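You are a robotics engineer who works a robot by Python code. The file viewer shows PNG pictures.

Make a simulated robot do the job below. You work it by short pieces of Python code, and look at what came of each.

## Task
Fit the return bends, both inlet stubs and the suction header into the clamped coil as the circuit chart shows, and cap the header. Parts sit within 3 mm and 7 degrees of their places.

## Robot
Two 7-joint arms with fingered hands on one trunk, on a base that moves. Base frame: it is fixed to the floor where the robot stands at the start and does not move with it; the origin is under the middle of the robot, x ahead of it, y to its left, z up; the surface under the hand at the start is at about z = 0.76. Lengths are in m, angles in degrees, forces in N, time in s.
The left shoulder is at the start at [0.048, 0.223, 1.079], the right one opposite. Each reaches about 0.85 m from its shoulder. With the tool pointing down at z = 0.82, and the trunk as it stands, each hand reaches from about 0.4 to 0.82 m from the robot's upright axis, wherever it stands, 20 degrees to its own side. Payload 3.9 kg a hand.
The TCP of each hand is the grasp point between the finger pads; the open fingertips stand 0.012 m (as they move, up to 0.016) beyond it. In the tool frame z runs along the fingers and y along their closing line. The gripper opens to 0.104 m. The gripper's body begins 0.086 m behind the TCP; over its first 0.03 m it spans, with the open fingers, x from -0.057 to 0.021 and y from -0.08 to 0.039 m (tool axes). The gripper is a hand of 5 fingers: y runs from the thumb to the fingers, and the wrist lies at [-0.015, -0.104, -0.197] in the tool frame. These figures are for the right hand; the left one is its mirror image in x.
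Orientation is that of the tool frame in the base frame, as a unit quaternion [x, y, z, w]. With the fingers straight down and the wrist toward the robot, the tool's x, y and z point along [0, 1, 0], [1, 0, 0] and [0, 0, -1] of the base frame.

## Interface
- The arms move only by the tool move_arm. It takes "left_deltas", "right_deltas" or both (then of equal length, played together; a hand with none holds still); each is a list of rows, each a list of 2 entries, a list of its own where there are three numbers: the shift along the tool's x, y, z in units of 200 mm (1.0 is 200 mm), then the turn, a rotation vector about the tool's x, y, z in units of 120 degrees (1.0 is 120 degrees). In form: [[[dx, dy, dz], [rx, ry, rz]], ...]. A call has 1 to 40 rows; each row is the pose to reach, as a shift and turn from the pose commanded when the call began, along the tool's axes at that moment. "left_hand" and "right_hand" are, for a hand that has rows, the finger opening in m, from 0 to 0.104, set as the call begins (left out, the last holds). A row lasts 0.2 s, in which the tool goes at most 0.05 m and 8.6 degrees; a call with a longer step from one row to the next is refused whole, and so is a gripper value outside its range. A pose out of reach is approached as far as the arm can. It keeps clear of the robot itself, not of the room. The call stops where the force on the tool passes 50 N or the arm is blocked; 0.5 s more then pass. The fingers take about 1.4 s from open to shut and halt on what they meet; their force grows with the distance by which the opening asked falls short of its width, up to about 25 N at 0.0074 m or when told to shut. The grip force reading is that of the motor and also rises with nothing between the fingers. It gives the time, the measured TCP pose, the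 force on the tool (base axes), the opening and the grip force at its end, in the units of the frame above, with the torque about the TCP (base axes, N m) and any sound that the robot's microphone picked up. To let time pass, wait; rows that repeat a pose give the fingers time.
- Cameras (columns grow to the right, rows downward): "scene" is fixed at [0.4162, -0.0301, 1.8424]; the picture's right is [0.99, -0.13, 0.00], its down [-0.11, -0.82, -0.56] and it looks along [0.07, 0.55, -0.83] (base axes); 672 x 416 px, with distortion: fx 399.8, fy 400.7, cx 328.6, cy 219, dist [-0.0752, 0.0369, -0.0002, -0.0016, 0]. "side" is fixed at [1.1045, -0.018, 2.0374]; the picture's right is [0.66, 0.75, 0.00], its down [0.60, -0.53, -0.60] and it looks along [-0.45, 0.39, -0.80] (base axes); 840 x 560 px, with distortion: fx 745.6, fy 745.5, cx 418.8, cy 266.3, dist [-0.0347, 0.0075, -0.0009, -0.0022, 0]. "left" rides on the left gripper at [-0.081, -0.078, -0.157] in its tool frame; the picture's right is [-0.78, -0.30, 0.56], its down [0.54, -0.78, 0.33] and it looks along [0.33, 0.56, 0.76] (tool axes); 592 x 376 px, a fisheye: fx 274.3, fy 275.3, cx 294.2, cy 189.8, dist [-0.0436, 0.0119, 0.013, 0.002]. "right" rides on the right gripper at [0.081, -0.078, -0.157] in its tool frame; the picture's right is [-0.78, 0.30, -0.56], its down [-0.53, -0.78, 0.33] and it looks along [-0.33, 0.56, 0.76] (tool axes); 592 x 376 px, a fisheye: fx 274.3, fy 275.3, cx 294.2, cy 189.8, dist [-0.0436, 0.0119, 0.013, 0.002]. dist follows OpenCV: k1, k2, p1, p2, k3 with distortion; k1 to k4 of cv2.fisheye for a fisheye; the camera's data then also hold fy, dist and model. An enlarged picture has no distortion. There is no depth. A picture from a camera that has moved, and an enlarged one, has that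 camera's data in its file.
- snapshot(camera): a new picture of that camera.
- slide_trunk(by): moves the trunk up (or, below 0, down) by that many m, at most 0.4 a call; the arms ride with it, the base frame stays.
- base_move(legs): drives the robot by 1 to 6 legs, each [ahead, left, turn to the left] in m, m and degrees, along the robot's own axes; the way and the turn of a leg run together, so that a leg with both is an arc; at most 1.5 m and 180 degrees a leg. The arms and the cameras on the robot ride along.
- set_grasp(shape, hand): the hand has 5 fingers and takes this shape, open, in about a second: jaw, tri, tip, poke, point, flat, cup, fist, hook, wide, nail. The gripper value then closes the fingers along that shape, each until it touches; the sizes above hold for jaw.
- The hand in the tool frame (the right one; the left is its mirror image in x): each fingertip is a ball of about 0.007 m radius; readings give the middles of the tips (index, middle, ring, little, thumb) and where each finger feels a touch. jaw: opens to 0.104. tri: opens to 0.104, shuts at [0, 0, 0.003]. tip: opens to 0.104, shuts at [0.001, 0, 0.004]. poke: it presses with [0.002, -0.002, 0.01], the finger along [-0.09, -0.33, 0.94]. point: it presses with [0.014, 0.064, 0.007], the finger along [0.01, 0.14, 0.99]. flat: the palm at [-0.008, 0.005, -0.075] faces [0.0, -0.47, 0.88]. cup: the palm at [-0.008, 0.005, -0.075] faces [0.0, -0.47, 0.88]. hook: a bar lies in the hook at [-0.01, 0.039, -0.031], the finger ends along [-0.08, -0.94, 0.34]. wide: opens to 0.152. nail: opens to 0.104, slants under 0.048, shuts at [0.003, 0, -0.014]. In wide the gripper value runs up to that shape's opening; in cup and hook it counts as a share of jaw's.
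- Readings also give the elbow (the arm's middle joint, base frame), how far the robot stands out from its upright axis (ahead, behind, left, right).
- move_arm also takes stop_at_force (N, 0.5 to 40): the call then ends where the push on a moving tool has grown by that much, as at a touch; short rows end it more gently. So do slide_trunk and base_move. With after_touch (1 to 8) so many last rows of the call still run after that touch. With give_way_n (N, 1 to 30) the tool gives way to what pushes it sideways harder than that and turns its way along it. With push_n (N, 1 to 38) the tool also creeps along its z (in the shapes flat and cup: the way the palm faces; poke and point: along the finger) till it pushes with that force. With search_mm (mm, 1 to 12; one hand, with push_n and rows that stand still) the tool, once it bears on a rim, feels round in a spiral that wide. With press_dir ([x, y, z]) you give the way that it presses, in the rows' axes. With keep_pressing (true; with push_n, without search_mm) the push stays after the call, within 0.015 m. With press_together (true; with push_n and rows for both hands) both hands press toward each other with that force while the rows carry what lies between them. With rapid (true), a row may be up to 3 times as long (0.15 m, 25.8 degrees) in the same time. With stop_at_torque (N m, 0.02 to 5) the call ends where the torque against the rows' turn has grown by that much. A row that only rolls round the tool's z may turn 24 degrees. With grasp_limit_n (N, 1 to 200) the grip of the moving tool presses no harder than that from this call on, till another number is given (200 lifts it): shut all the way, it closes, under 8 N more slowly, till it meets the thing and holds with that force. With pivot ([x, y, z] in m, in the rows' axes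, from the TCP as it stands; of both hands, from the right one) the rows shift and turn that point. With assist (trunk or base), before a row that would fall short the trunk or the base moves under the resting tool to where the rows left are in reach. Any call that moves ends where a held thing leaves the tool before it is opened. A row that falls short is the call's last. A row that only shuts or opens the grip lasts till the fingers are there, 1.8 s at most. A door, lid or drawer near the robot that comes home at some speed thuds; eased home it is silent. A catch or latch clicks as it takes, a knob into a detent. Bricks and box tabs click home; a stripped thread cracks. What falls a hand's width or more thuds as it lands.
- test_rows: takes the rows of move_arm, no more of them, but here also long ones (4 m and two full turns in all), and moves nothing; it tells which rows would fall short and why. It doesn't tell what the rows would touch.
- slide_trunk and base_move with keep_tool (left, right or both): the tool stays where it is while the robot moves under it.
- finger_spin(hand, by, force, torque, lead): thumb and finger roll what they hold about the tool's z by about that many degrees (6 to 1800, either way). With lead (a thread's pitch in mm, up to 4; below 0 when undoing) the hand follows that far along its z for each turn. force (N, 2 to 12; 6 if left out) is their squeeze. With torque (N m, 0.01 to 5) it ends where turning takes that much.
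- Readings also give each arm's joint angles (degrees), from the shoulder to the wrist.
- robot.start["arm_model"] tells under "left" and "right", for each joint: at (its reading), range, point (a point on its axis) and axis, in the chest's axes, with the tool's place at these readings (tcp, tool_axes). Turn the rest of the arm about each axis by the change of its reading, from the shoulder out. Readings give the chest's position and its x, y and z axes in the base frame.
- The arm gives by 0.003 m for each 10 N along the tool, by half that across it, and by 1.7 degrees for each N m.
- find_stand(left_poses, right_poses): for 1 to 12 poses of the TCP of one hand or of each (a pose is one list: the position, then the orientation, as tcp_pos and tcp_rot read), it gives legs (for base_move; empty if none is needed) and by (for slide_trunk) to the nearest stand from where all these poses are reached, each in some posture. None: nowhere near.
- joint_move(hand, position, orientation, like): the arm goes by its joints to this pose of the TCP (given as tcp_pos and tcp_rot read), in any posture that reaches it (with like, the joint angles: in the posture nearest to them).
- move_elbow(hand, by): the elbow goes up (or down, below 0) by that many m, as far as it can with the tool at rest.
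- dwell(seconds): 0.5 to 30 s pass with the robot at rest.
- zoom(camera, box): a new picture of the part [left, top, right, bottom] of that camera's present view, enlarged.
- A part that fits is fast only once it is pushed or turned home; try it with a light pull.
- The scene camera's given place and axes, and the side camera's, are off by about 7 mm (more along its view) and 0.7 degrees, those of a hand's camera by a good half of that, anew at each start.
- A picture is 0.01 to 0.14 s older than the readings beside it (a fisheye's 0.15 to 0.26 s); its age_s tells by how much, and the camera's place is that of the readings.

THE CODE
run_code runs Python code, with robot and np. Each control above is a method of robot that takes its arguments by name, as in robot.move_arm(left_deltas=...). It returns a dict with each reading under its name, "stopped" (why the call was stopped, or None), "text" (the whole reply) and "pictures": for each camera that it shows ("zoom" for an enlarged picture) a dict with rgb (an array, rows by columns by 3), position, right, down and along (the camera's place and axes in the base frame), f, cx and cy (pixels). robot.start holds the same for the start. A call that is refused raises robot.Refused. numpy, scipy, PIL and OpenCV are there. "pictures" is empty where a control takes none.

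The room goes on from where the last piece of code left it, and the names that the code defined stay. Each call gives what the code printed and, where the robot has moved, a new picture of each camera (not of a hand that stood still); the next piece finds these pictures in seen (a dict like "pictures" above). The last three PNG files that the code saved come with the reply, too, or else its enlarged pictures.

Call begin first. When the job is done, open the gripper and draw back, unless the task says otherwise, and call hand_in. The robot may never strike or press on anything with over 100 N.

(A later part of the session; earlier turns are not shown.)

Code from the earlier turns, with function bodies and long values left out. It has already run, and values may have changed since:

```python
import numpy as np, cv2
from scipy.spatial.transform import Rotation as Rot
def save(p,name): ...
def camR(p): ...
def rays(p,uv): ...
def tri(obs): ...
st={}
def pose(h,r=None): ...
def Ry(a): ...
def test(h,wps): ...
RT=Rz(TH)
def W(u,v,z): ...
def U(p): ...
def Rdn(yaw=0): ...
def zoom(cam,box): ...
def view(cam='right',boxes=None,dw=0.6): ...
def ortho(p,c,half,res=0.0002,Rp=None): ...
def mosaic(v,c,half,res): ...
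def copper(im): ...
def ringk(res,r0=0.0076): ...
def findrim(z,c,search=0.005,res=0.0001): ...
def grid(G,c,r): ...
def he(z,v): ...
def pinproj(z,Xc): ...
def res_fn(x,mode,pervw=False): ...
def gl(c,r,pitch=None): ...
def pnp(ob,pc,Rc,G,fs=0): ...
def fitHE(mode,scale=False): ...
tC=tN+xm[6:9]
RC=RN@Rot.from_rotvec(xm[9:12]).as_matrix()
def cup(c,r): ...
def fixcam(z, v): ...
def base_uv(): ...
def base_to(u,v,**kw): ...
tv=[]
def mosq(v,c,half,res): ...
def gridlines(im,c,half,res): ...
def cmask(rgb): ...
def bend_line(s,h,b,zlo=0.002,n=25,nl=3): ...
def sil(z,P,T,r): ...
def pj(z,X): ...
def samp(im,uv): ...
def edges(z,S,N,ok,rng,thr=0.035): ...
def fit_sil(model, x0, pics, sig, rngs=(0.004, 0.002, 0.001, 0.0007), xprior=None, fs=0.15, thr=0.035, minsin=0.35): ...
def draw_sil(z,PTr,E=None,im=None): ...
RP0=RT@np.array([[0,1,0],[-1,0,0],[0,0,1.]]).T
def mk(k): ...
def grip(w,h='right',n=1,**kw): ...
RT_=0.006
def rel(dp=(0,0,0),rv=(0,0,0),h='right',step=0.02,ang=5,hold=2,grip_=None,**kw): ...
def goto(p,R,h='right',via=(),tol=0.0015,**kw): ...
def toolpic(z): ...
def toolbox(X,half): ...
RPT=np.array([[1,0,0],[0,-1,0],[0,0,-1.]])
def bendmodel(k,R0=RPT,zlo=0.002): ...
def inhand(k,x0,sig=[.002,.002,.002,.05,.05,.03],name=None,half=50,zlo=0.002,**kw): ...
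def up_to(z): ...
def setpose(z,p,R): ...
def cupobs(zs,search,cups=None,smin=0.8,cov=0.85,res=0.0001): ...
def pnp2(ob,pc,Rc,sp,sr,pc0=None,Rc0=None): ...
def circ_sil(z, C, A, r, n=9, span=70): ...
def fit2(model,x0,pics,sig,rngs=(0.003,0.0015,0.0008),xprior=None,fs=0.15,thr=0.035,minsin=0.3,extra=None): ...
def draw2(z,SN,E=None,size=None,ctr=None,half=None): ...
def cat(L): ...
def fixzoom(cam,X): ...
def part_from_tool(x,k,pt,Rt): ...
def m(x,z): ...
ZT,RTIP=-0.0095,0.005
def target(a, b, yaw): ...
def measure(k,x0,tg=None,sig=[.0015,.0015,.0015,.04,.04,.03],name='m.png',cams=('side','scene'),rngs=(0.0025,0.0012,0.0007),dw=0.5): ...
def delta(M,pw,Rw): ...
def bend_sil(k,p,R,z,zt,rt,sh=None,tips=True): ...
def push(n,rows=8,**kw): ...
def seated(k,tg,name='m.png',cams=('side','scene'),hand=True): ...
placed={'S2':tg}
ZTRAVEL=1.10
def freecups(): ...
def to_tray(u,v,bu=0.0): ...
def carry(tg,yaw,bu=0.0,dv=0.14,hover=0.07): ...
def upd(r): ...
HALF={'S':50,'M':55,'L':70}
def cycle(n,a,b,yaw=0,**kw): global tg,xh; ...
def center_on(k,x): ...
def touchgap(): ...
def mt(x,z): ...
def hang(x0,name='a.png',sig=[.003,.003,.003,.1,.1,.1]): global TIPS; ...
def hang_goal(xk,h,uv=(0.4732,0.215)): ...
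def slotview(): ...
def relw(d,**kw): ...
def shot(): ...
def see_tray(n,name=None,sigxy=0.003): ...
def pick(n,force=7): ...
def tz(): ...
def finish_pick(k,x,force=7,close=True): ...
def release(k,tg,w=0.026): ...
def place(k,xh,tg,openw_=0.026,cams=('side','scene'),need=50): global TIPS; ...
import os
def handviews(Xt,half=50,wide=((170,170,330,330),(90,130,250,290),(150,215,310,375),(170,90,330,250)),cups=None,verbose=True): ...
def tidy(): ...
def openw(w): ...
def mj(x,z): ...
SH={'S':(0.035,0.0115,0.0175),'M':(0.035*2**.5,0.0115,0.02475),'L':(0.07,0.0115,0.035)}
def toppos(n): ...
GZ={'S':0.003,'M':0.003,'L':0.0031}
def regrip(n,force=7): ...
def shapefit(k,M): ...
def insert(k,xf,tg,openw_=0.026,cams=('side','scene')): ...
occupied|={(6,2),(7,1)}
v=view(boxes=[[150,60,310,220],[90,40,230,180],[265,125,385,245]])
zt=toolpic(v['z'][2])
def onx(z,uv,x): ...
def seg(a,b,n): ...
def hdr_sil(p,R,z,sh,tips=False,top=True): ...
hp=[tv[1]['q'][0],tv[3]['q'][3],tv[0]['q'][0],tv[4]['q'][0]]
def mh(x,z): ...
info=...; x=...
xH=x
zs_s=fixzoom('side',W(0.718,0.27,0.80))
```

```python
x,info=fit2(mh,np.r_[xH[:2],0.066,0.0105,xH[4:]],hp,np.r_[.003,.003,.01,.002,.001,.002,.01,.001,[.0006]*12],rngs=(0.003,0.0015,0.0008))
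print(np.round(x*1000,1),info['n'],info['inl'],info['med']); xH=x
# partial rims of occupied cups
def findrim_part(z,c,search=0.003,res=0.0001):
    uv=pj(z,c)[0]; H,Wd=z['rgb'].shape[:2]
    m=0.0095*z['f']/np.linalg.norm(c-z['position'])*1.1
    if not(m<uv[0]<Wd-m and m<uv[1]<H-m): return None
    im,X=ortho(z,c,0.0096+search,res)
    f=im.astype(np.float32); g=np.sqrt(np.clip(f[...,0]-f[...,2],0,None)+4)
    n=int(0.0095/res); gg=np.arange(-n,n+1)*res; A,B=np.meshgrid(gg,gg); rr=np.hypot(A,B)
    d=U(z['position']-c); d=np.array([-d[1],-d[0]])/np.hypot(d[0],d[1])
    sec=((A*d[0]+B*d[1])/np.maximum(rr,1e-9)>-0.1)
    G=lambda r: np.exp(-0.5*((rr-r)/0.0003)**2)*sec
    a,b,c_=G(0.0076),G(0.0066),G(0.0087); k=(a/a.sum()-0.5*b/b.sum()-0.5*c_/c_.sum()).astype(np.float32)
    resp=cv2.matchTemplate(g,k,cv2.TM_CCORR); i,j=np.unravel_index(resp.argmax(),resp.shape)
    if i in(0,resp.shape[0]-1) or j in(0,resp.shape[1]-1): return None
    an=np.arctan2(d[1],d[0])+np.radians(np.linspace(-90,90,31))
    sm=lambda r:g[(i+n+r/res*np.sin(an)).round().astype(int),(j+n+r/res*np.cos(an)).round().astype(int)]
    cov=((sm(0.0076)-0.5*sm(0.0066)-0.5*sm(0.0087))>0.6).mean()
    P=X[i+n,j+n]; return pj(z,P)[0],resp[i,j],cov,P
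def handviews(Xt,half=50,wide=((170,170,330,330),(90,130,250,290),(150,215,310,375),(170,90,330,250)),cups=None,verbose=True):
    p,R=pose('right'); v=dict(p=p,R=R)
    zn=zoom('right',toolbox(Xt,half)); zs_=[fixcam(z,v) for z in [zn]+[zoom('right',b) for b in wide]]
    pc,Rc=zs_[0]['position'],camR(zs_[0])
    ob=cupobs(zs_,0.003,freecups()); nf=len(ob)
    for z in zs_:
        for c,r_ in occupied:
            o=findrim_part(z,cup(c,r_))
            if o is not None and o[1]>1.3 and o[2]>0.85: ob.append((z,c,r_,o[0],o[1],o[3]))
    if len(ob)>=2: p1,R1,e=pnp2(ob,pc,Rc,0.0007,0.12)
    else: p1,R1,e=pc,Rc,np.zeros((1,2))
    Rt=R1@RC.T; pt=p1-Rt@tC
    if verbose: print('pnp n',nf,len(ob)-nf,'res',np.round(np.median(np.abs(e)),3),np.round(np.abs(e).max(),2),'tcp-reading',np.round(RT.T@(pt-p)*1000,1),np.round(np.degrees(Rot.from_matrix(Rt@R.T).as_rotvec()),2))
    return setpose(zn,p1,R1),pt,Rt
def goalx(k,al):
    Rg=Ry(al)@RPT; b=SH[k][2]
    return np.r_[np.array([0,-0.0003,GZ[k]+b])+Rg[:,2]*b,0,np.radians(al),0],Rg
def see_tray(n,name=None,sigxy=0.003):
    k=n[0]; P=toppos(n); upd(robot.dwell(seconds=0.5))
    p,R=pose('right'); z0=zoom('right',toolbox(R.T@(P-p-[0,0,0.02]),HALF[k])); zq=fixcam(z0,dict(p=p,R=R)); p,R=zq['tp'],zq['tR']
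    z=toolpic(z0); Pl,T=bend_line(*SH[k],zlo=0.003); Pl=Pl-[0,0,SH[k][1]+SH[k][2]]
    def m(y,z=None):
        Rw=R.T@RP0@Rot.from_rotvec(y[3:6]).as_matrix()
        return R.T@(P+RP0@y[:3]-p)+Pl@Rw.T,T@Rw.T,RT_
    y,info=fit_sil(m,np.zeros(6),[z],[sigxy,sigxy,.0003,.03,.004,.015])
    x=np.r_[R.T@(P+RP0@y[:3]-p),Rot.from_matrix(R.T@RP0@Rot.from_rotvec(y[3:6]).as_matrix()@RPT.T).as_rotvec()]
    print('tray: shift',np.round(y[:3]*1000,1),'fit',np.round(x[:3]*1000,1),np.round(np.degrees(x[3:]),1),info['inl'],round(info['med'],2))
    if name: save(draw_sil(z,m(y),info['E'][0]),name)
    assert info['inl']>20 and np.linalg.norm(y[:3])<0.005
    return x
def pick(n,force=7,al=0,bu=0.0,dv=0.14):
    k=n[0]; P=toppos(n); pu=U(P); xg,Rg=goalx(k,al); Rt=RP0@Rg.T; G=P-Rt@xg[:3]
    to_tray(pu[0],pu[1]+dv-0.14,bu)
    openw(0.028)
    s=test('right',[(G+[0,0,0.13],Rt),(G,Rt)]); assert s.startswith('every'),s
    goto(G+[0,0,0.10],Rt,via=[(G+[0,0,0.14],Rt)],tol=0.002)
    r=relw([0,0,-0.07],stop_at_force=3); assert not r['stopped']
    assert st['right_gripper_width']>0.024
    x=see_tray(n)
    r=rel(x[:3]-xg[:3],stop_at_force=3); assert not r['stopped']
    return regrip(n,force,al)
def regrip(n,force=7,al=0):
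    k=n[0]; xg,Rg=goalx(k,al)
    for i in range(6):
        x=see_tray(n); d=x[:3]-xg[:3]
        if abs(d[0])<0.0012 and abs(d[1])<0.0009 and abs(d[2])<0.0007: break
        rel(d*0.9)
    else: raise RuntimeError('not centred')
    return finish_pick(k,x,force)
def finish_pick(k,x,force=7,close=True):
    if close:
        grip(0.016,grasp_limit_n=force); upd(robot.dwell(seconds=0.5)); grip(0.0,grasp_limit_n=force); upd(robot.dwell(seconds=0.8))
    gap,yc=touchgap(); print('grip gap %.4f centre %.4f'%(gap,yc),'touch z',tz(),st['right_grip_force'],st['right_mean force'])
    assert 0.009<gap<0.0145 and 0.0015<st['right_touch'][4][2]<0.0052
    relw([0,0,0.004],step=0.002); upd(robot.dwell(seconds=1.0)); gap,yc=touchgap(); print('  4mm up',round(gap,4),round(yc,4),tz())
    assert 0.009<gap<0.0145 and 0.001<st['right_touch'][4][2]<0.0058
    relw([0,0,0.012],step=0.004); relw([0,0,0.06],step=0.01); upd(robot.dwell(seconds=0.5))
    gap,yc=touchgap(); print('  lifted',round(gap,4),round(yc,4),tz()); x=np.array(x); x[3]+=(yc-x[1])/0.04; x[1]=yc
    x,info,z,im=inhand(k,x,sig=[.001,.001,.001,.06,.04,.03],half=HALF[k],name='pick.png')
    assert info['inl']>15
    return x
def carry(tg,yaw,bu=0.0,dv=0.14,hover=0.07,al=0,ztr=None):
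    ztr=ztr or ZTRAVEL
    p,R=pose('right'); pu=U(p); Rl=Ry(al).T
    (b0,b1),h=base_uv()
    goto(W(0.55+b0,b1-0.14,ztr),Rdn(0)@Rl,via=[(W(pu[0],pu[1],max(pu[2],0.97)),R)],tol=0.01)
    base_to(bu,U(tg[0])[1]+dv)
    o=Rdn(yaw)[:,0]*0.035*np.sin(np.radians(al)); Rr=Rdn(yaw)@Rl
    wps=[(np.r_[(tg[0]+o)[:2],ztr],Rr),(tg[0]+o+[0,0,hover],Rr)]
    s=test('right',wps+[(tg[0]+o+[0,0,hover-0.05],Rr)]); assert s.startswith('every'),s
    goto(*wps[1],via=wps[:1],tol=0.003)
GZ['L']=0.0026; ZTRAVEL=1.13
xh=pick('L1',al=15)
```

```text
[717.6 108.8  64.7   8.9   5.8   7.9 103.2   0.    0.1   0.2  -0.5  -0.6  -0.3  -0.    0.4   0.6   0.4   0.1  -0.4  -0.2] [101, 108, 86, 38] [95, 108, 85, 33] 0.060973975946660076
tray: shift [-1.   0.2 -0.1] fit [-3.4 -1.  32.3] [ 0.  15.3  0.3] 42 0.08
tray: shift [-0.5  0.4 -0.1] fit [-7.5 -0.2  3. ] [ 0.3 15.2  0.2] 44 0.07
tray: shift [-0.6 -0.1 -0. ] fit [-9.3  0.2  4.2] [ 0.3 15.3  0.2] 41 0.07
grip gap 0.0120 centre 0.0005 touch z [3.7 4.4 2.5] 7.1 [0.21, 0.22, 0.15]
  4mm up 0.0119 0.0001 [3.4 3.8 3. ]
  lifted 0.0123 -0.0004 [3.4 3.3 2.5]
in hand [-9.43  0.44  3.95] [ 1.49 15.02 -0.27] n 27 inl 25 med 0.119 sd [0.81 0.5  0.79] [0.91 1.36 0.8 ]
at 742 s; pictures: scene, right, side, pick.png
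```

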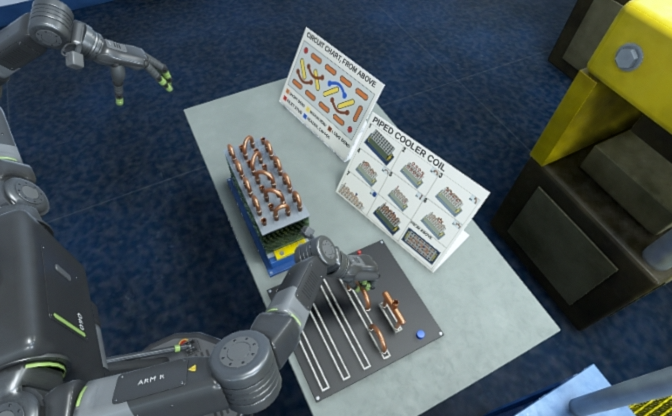

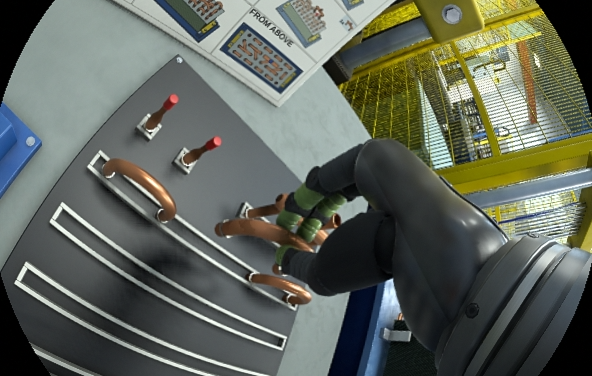

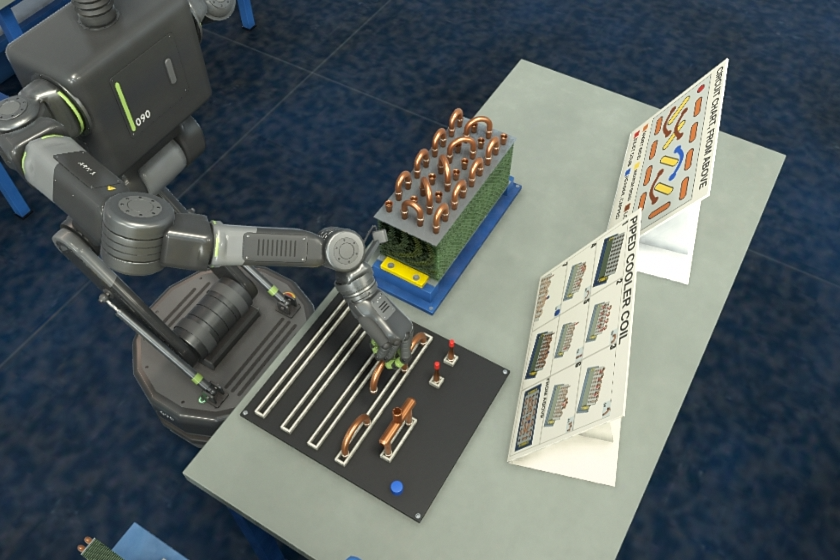

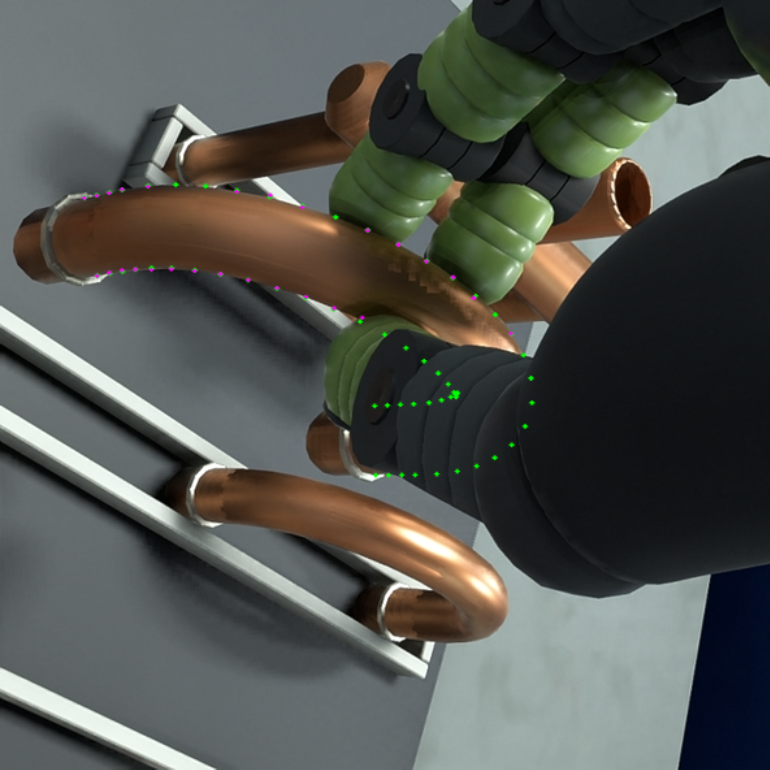

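```python
def measure(k,x0,tg=None,sig=[.0015,.0015,.0015,.04,.04,.03],name='m.png',cams=('side','scene'),rngs=(0.0025,0.0012,0.0007),dw=0.5):
    if dw: upd(robot.dwell(seconds=dw))
    s,h,b=SH[k]; x0=np.array(x0)
    zr,pt,Rt=handviews(x0[:3]+Rot.from_rotvec(x0[3:6]).apply([0,0,(h+b+0.01)/2]),half=HALF[k])
    pp,Rp=part_from_tool(x0,k,pt,Rt)
    pics=[zr]+[fixzoom(c,pp+[0,0,0.015]) for c in cams]
    def m(x,z): return bend_sil(k,*part_from_tool(x,k,pt,Rt),z,ZT,RTIP)
    x,info=fit2(m,x0,pics,sig,rngs=rngs)
    pp,Rp=part_from_tool(x,k,pt,Rt)
    txt='in tool %s %s n %s inl %s med %.2f'%(np.round(x[:3]*1000,1),np.round(np.degrees(x[3:6]),1),info['n'],info['inl'],info['med'])
    if tg is not None:
        tips=[tg[1].T@(pp+Rp@np.array([sg*s/2,0,ZT])-tg[0])-[sg*s/2,0,0] for sg in(1,-1)]
        txt+=' | tips %s %s rot %s'%(np.round(tips[0]*1000,1),np.round(tips[1]*1000,1),np.round(np.degrees(Rot.from_matrix(tg[1].T@Rp).as_rotvec()),1))
    print(txt)
    if name: save(np.hstack([draw2(z,m(x,z),E,460,pp+[0,0,(h+b)/3],s/2+0.022) for z,E in zip(pics,info['E'])]),name)
    return dict(x=x,pp=pp,Rp=Rp,pt=pt,Rt=Rt,info=info,pics=pics)
def insert(k,xf,tg,openw_=0.026,cams=('side','scene'),h0=0.003):
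    for i in range(8):
        M=measure(k,xf,tg,sig=[.0004,.0004,.0004,.015,.008,.008],name=None,cams=cams)
        dp,rv=delta(M,tg[0]+[0,0,-ZT+h0],tg[1])
        e=tg[1].T@(M['pp']+M['Rp'][:,2]*ZT-tg[0]); rw=Rot.from_matrix(tg[1].T@M['Rp']).as_rotvec(); ey=abs(rw[2])*SH[k][0]/2
        if np.hypot(e[0],abs(e[1])+ey)<(0.001 if i<3 else 0.0013) and np.abs(rv).max()<1.3 and e[2]<0.006: break
        rel(dp*0.8,rv*0.7,step=0.002,ang=1)
    else: raise RuntimeError('no alignment')
    r=relw([0,0,-(e[2]+0.0095+0.004)],step=0.002,stop_at_force=2.5,hold=0)
    M=measure(k,M['x'],tg,name='in.png',cams=cams); print('F',st['right_mean force'],tz())
    dz=(M['pp']-tg[0])[2]
    if dz>0.0018:
        relw([0,0,-dz-0.001],step=0.001,stop_at_force=2.5,hold=0); M=measure(k,M['x'],tg,name='in.png',cams=cams); dz=(M['pp']-tg[0])[2]
    assert dz<0.002,'not home'
    return release(k,tg,openw_)
def release(k,tg,w=0.026):
    openw(w); relw([0,0,0.03],step=0.01); upd(robot.dwell(seconds=0.5))
    return seated(k,tg,'seat.png')
tg=target((5,2),(7,2),0); carry(tg,0,hover=0.10,al=15)
TIPS=True
M=measure('L',xh,tg,name='hover.png',sig=[.0015,.0015,.0015,.06,.04,.05])
```

```text
base (array([0.0038, 0.6421]), 18.6) None
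pnp n 19 29 res 0.088 0.5 tcp-reading [ 0.7 -0.  -0.8] [-0.11  0.09 -0.07]
in tool [-8.6 -0.3  2.7] [ 3.1 17.  -1.1] n [43, 36, 37] inl [37, 31, 25] med 0.12 | tips [ 1.9  1.6 43.3] [ 2.   1.  40.9] rot [ 3.4 -2.   0.6]
at 749 s; pictures: scene, right, left, side, hover.png
```

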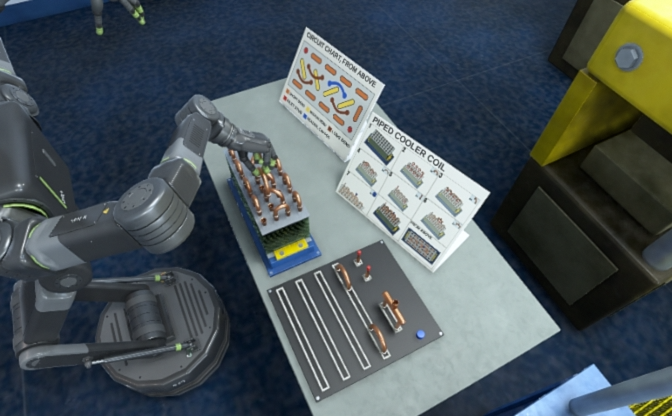

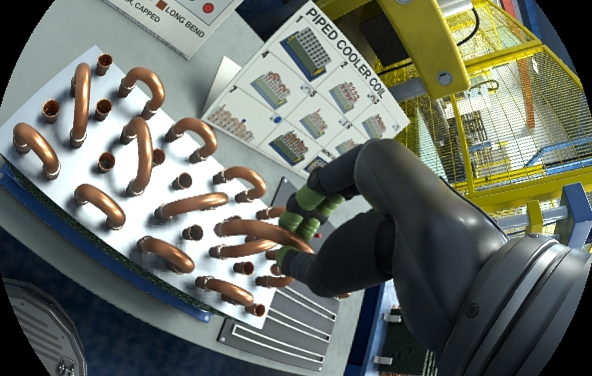

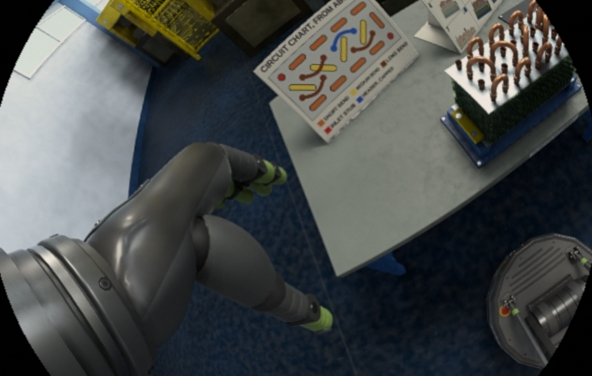

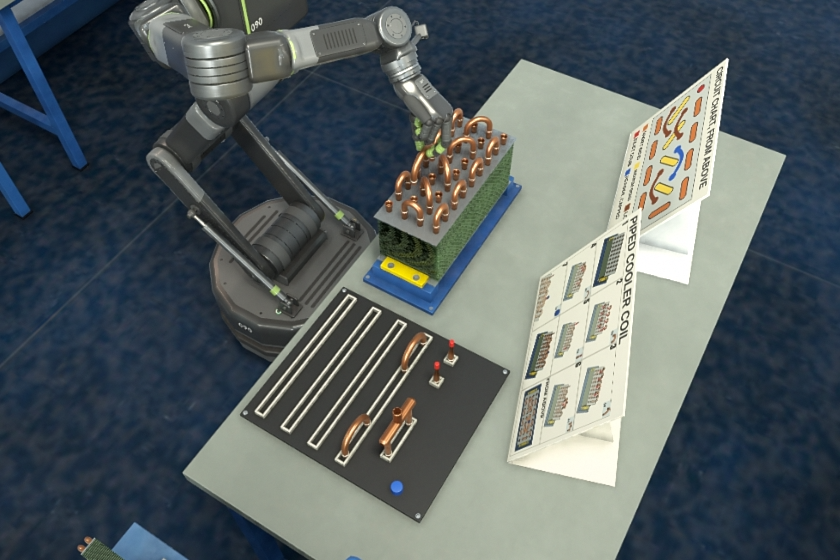

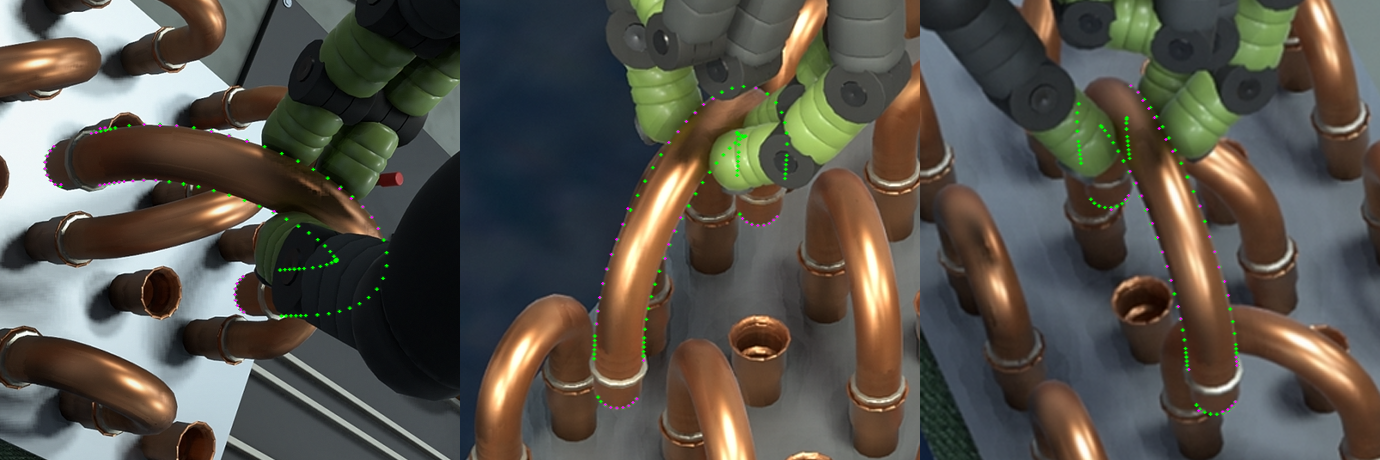

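```python
place('L',M['x'],tg,openw_=0.024); occupied|={(5,2),(7,2)}; placed['L1']=tg; os.remove('hover.png')
```

```text
pnp n 19 29 res 0.082 0.47 tcp-reading [ 0.6 -0.1 -0.9] [-0.08  0.08 -0.07]
in tool [-8.5 -0.4  2.6] [ 3.  17.  -1.1] n [43, 38, 33] inl [39, 34, 23] med 0.10 | tips [ 2.   1.7 43.4] [ 2.   1.  40.9] rot [ 3.3 -2.   0.6]
pnp n 18 24 res 0.088 0.61 tcp-reading [ 0.6 -0.5  0. ] [-0.09  0.01 -0.01]
in tool [-8.6 -0.7  2.9] [ 2.9 16.9  1.1] n [29, 36, 25] inl [24, 28, 20] med 0.11 | tips [-1.2 -1.4  7.1] [-1.2  1.   7.3] rot [-0.8  0.2 -2. ]
pnp n 14 24 res 0.088 0.59 tcp-reading [ 0.9 -1.  -0.4] [-0.14 -0.03 -0.04]
in tool [-8.7 -0.6  2.9] [ 2.1 16.8  0.2] n [30, 37, 25] inl [25, 32, 18] med 0.13 | tips [-0.7 -0.4  5.2] [-0.7 -0.7  5.4] rot [-1.   0.1  0.3]
STOP stopped in row 10 (right hand): the force on the tool changed by as much as was asked; the commanded pose now lies on the row's line, as far along as the tool got
pnp n 15 20 res 0.086 0.47 tcp-reading [ 1.  -0.7 -0. ] [-0.15 -0.01 -0.11]
in tool [-8.3 -0.4  2.8] [ 2.2 15.8  0.4] n [26, 36, 31] inl [25, 32, 17] med 0.16 | tips [ -0.    0.1 -10.1] [-0.   0.1 -8.8] rot [-0.9  1.1 -0. ]
F [0.44, -0.36, 0.06] [4.2 4.  2.9]
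seated: off [-0.6 -0.3  0.3] rot [-0.3  3.2  0.1] [46, 52, 37] [41, 50, 28] 0.09
at 760 s; pictures: scene, right, side, in.png, seat.png
```

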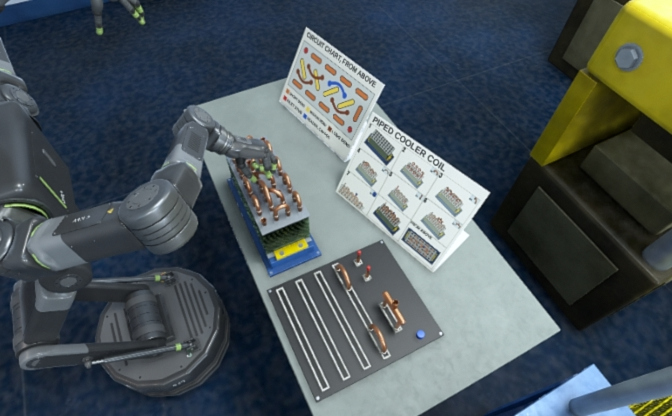

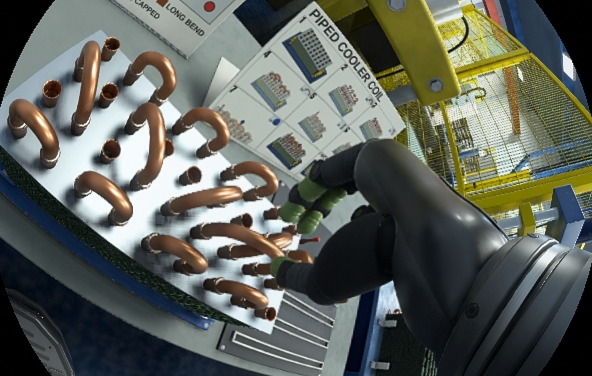

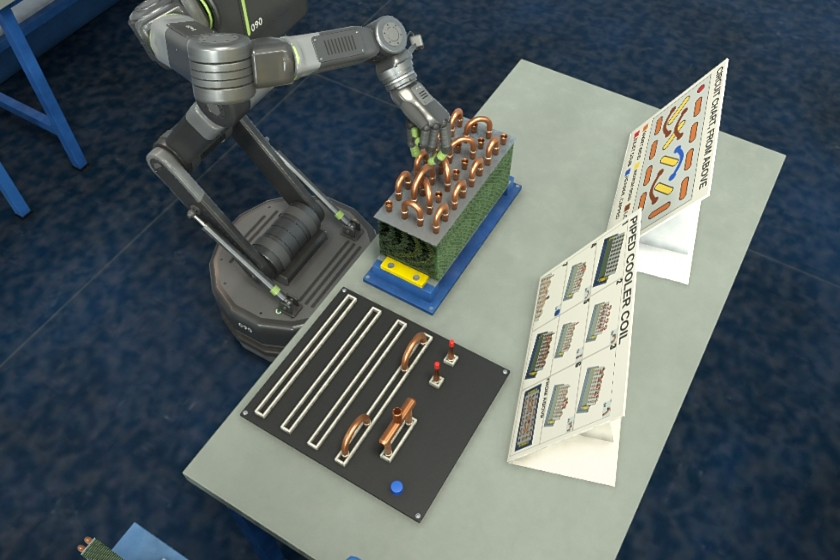

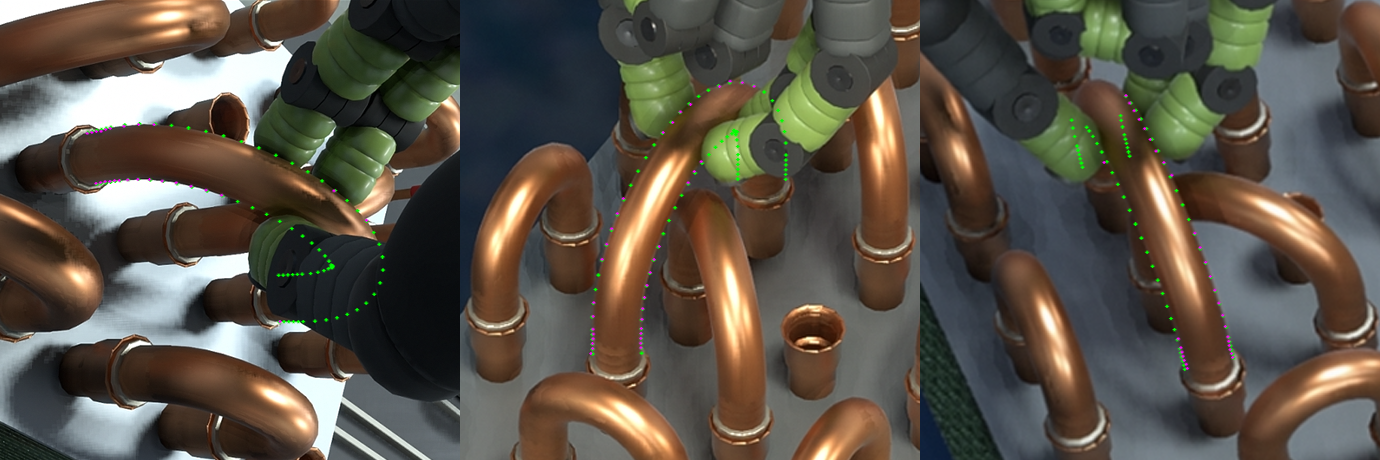

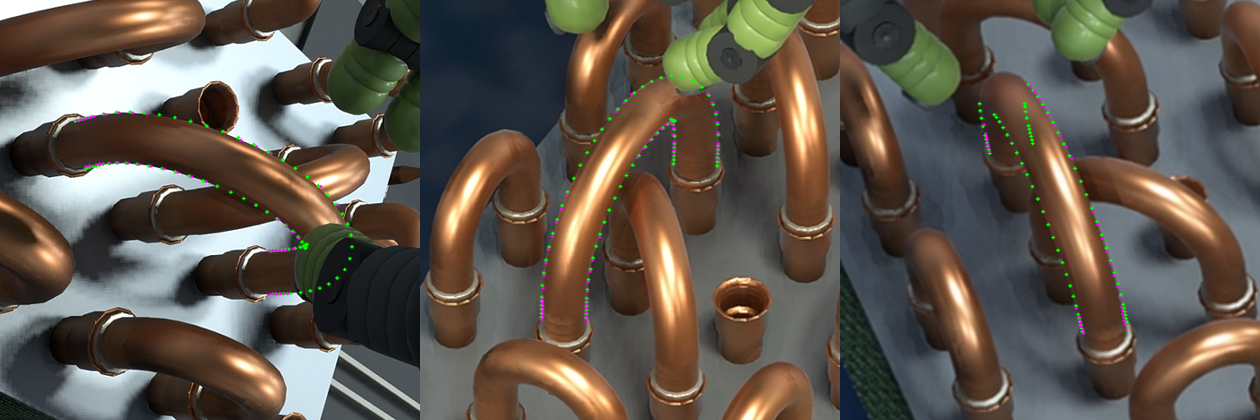

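```python
xh=pick('L0',al=-15)
tg=target((0,2),(2,2),0); carry(tg,0,hover=0.10,al=-15)
TIPS=True
M=measure('L',xh,tg,name='hover.png',sig=[.0015,.0015,.0015,.06,.04,.05])
```

```text
base (array([-0.0001,  0.4028]), 18.8) None
tray: shift [-0.9  0.5 -0. ] fit [-1.5  0.6 34.9] [ -0.5 -15.1   0.3] 30 0.06
tray: shift [-0.6  0.2 -0. ] fit [10.4 -2.1  5.8] [ -0.7 -15.1   0.2] 41 0.07
tray: shift [-0.9 -0.9  0. ] fit [9.3 0.3 3. ] [ -0.4 -15.1   0.4] 45 0.08
tray: shift [-1.2 -0.5 -0. ] fit [ 8.6 -0.6  2.7] [ -0.4 -15.1   0.4] 41 0.09
tray: shift [-1.6 -0.7 -0. ] fit [ 9.1 -0.1  4.1] [ -0.4 -15.1   0.5] 43 0.08
grip gap 0.0117 centre -0.0003 touch z [4.7 4.8 3.6] 6.7 [0.0, -0.39, 0.17]
  4mm up 0.0122 -0.0005 [5.7 4.8 2.4]
  lifted 0.0123 0.0002 [4.7 4.3 3.6]
in hand [ 9.14 -0.13  4.58] [  1.34 -15.15  -1.41] n 35 inl 32 med 0.068 sd [0.72 0.38 0.79] [0.68 1.04 0.47]
base (array([0.002 , 0.8154]), 18.3) None
pnp n 5 10 res 0.081 0.47 tcp-reading [-0.4 -0.3 -0.3] [ 0.1  -0.09 -0.01]
in tool [ 9.6 -0.3  4.1] [  1.4 -15.   -1.1] n [35, 25, 25] inl [27, 23, 19] med 0.10 | tips [ 2.4  3.  40.4] [ 2.4  1.5 40.4] rot [1.  0.  1.2]
at 796 s; pictures: scene, right, left, side, pick.png, hover.png
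```

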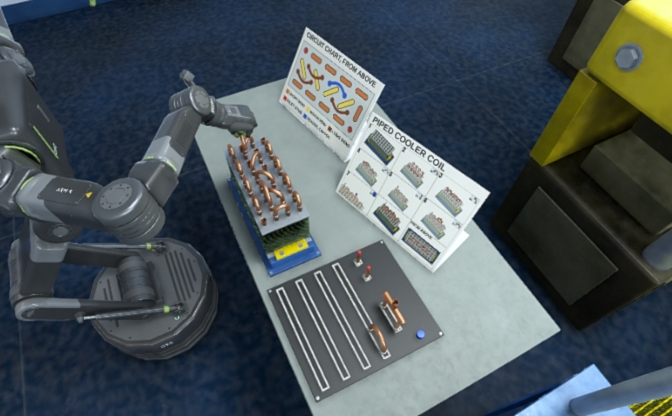

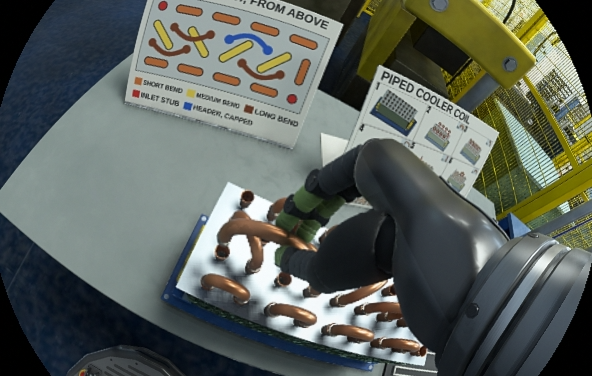

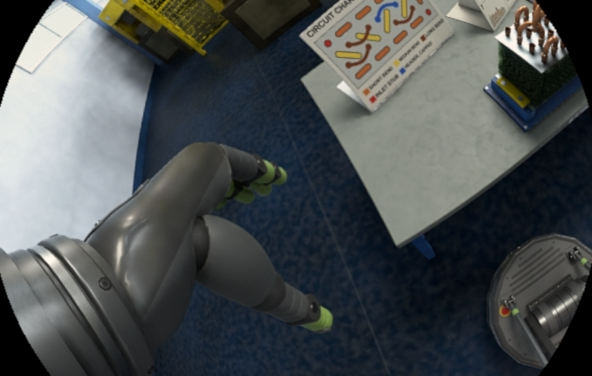

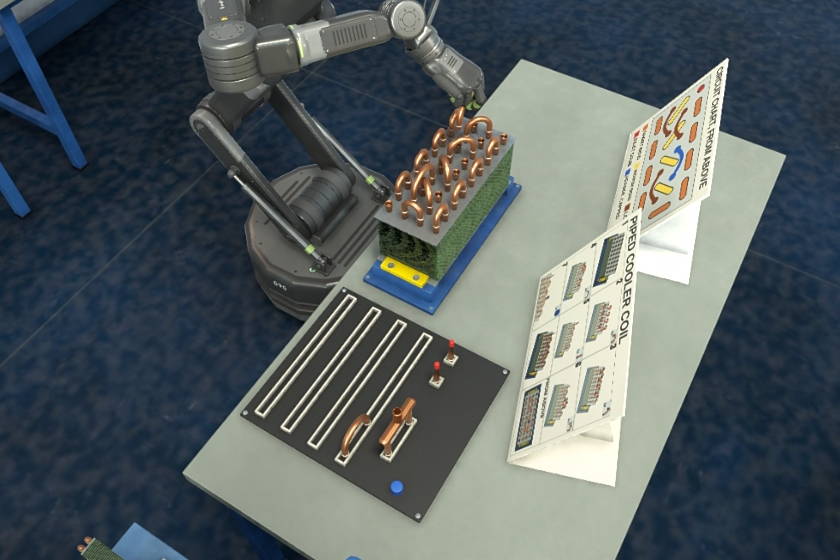

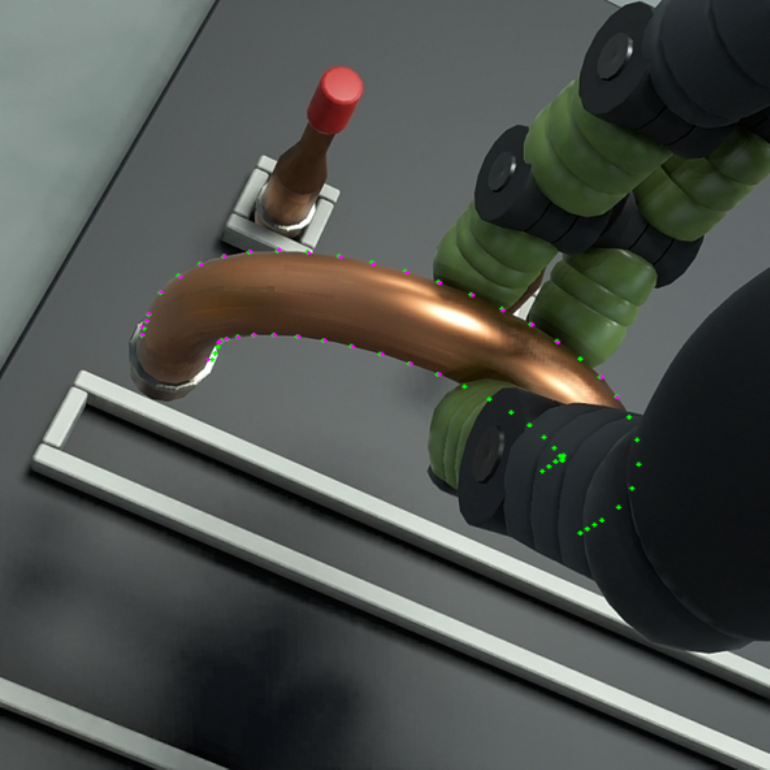

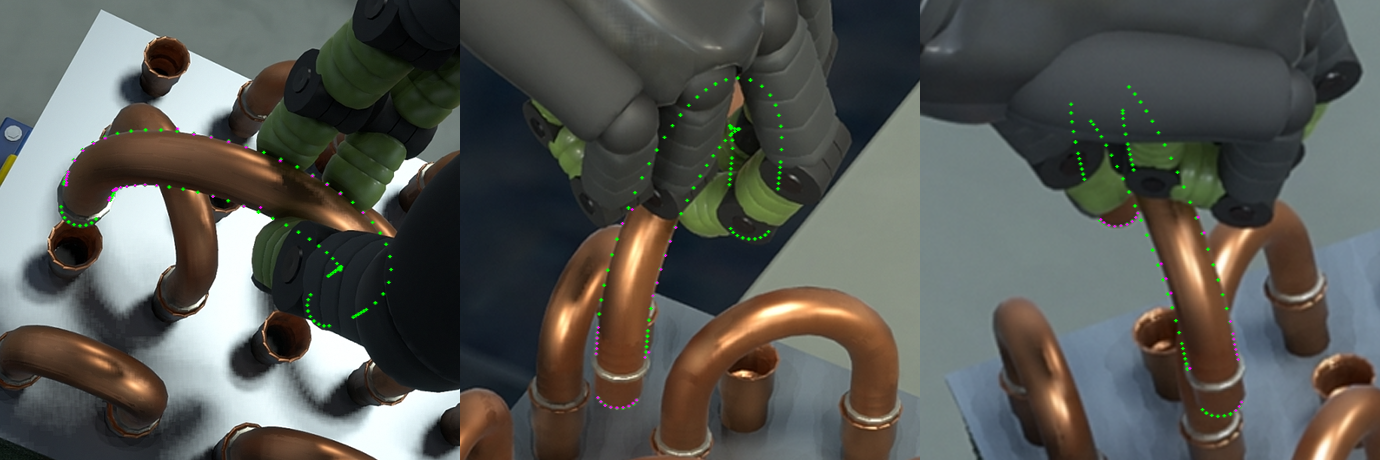

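```python
place('L',M['x'],tg,openw_=0.024); occupied|={(0,2),(2,2)}; placed['L0']=tg; os.remove('hover.png')
```

```text
pnp n 7 10 res 0.09 0.34 tcp-reading [-0.3 -0.5 -0.6] [ 0.13 -0.11 -0.01]
in tool [ 9.2 -0.5  3.4] [  3.8 -14.6  -4. ] n [35, 31, 25] inl [26, 26, 17] med 0.14 | tips [ 1.8  7.1 41. ] [ 2.   1.7 40.5] rot [ 3.  -0.3  4.4]
pnp n 6 17 res 0.073 0.49 tcp-reading [-0.5  0.1 -0.6] [ 0.13 -0.01  0.02]
in tool [ 9.3 -0.8  3.2] [  3.5 -14.6  -3.2] n [32, 28, 15] inl [24, 24, 12] med 0.11 | tips [2.4 0.5 8.5] [2.4 1.2 8.3] rot [ 0.2 -0.2 -0.6]
pnp n 6 17 res 0.069 0.31 tcp-reading [-0.8  0.7 -1.1] [ 0.02 -0.04 -0.  ]
in tool [ 9.3 -0.9  3.2] [  3.  -14.6  -3.7] n [35, 26, 15] inl [21, 16, 12] med 0.13 | tips [-1.1  0.3  2.6] [-1.1 -0.1  2.8] rot [-0.8  0.2  0.3]
pnp n 6 17 res 0.06 0.33 tcp-reading [-0.9  0.7 -0.3] [ 0.17 -0.2   0.01]
in tool [ 9.3 -0.9  3.2] [  3.  -14.6  -3.6] n [33, 25, 15] inl [20, 20, 12] med 0.11 | tips [-0.3 -0.7  4.2] [-0.3 -0.4  4.2] rot [-0.3  0.  -0.2]
STOP stopped in row 9 (right hand): the force on the tool changed by as much as was asked; the commanded pose now lies on the row's line, as far along as the tool got
pnp n 6 17 res 0.072 0.38 tcp-reading [-0.5  0.9 -0.6] [ 0.18 -0.17  0.03]
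in tool [10.  -1.4  3.3] [  2.1 -14.7  -3.8] n [39, 14, 16] inl [30, 12, 10] med 0.12 | tips [  0.2  -0.5 -10.1] [ 0.2 -0.4 -9.9] rot [-1.2  0.1 -0.1]
F [0.04, 0.09, -0.22] [4.5 5.4 2.8]
seated: off [-0.  -0.5 -1. ] rot [-0.7 -1.4 -0.7] [40, 17, 28] [34, 11, 23] 0.11
at 808 s; pictures: scene, right, side, in.png, seat.png
```

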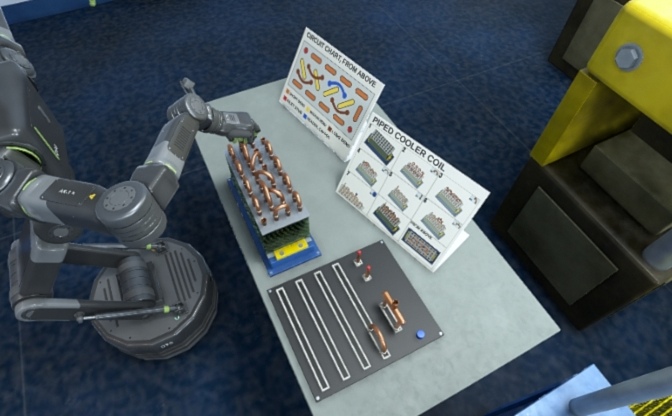

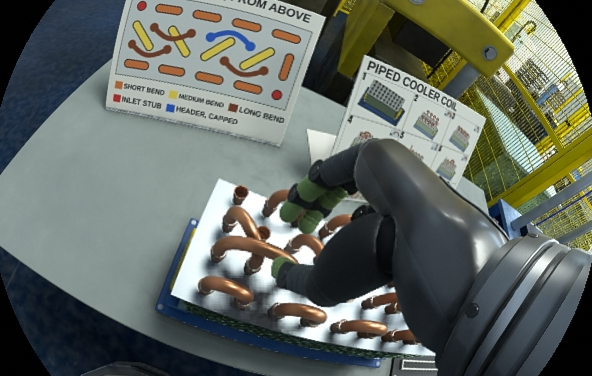

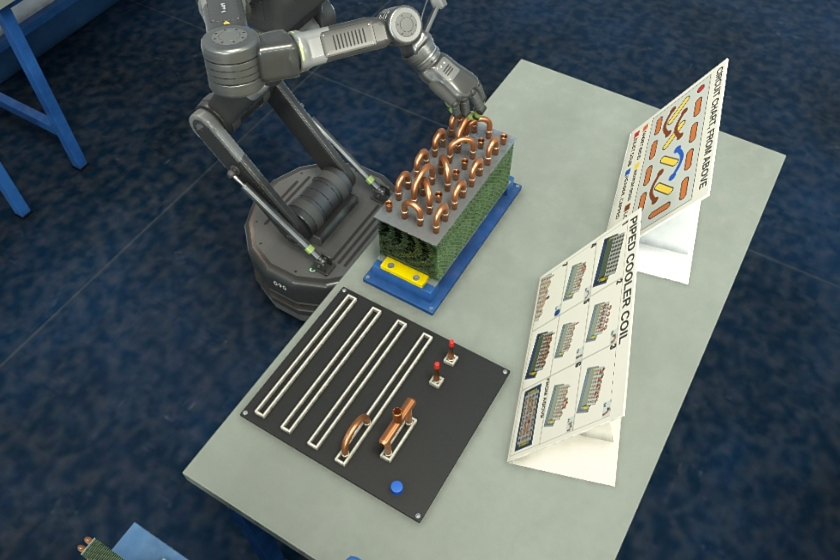

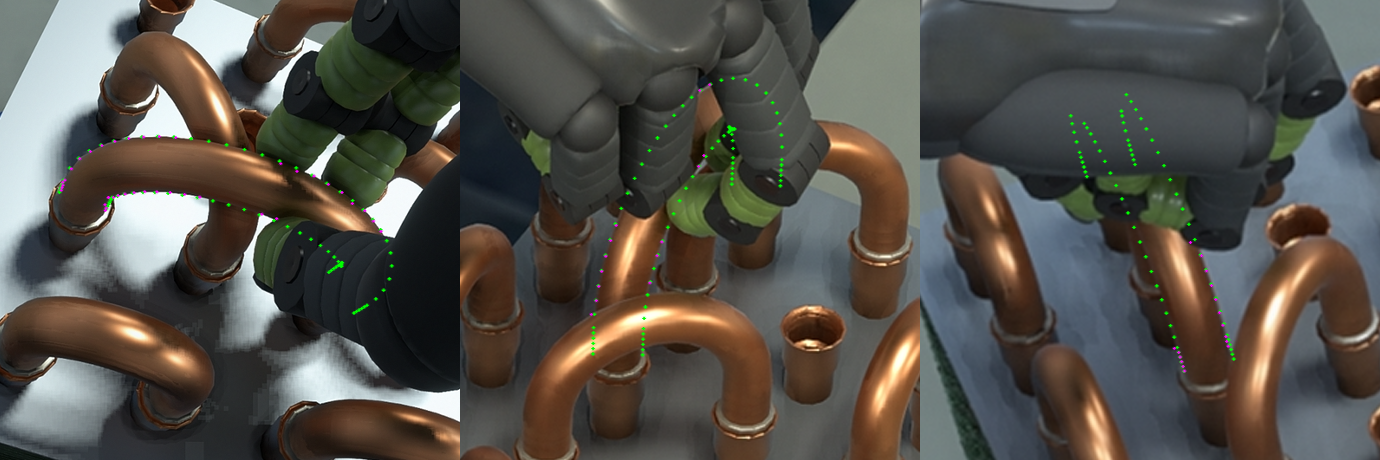

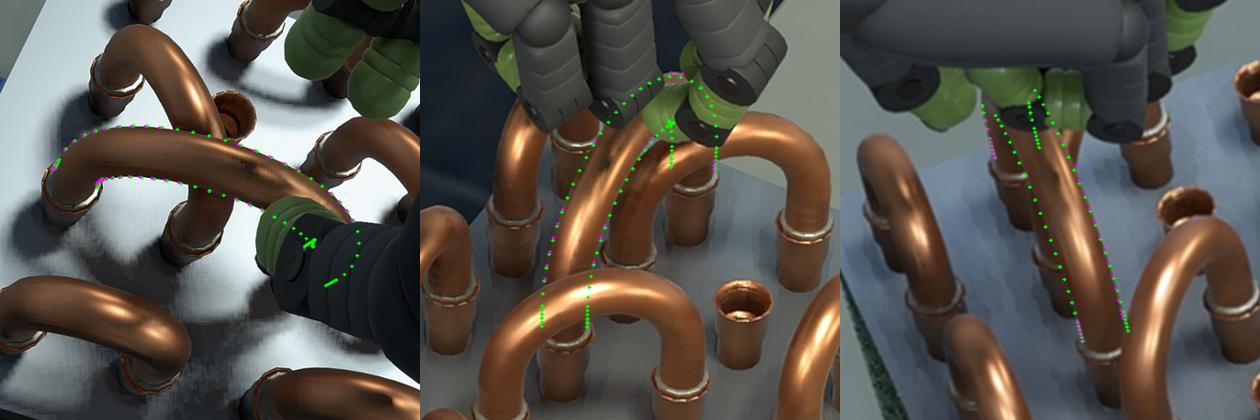

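```python
xh=pick('L2',al=8)
tg=target((1,1),(3,1),0); carry(tg,0,hover=0.105,al=8)
TIPS=True
M=measure('L',xh,tg,name='hover.png',sig=[.0015,.0015,.0015,.06,.04,.05])
```

```text
base (array([-0.0009,  0.2012]), 18.3) None
tray: shift [-0.6  1.3 -0.1] fit [-2.2 -2.7 33.5] [ 0.2  8.2 -0.2] 38 0.08
tray: shift [-0.1 -0.1 -0.1] fit [-4.2  0.1  2.6] [ 0.1  8.2 -0.1] 49 0.09
grip gap 0.0110 centre -0.0005 touch z [3.7 3.8 3.4] 6.8 [-0.21, -0.05, 0.23]
  4mm up 0.0117 -0.0001 [4.3 3.9 3.2]
  lifted 0.0123 -0.0004 [3.7 5.1 2.7]
in hand [-4.41  0.15  2.81] [ 0.28  8.43 -1.48] n 32 inl 29 med 0.096 sd [0.8  0.44 0.77] [0.93 1.18 0.57]
base (array([-0.0023,  0.7936]), 18.8) None
pnp n 12 28 res 0.091 0.73 tcp-reading [ 0.8  0.5 -0.3] [ 0.06 -0.13 -0.05]
in tool [-4.1  0.2  2.3] [ 1.6  9.9 -1.9] n [49, 29, 42] inl [47, 25, 24] med 0.13 | tips [ 3.1  4.1 47.1] [ 3.2  2.  44.7] rot [ 1.6 -2.   1.7]
at 841 s; pictures: scene, right, left, side, pick.png, hover.png
```

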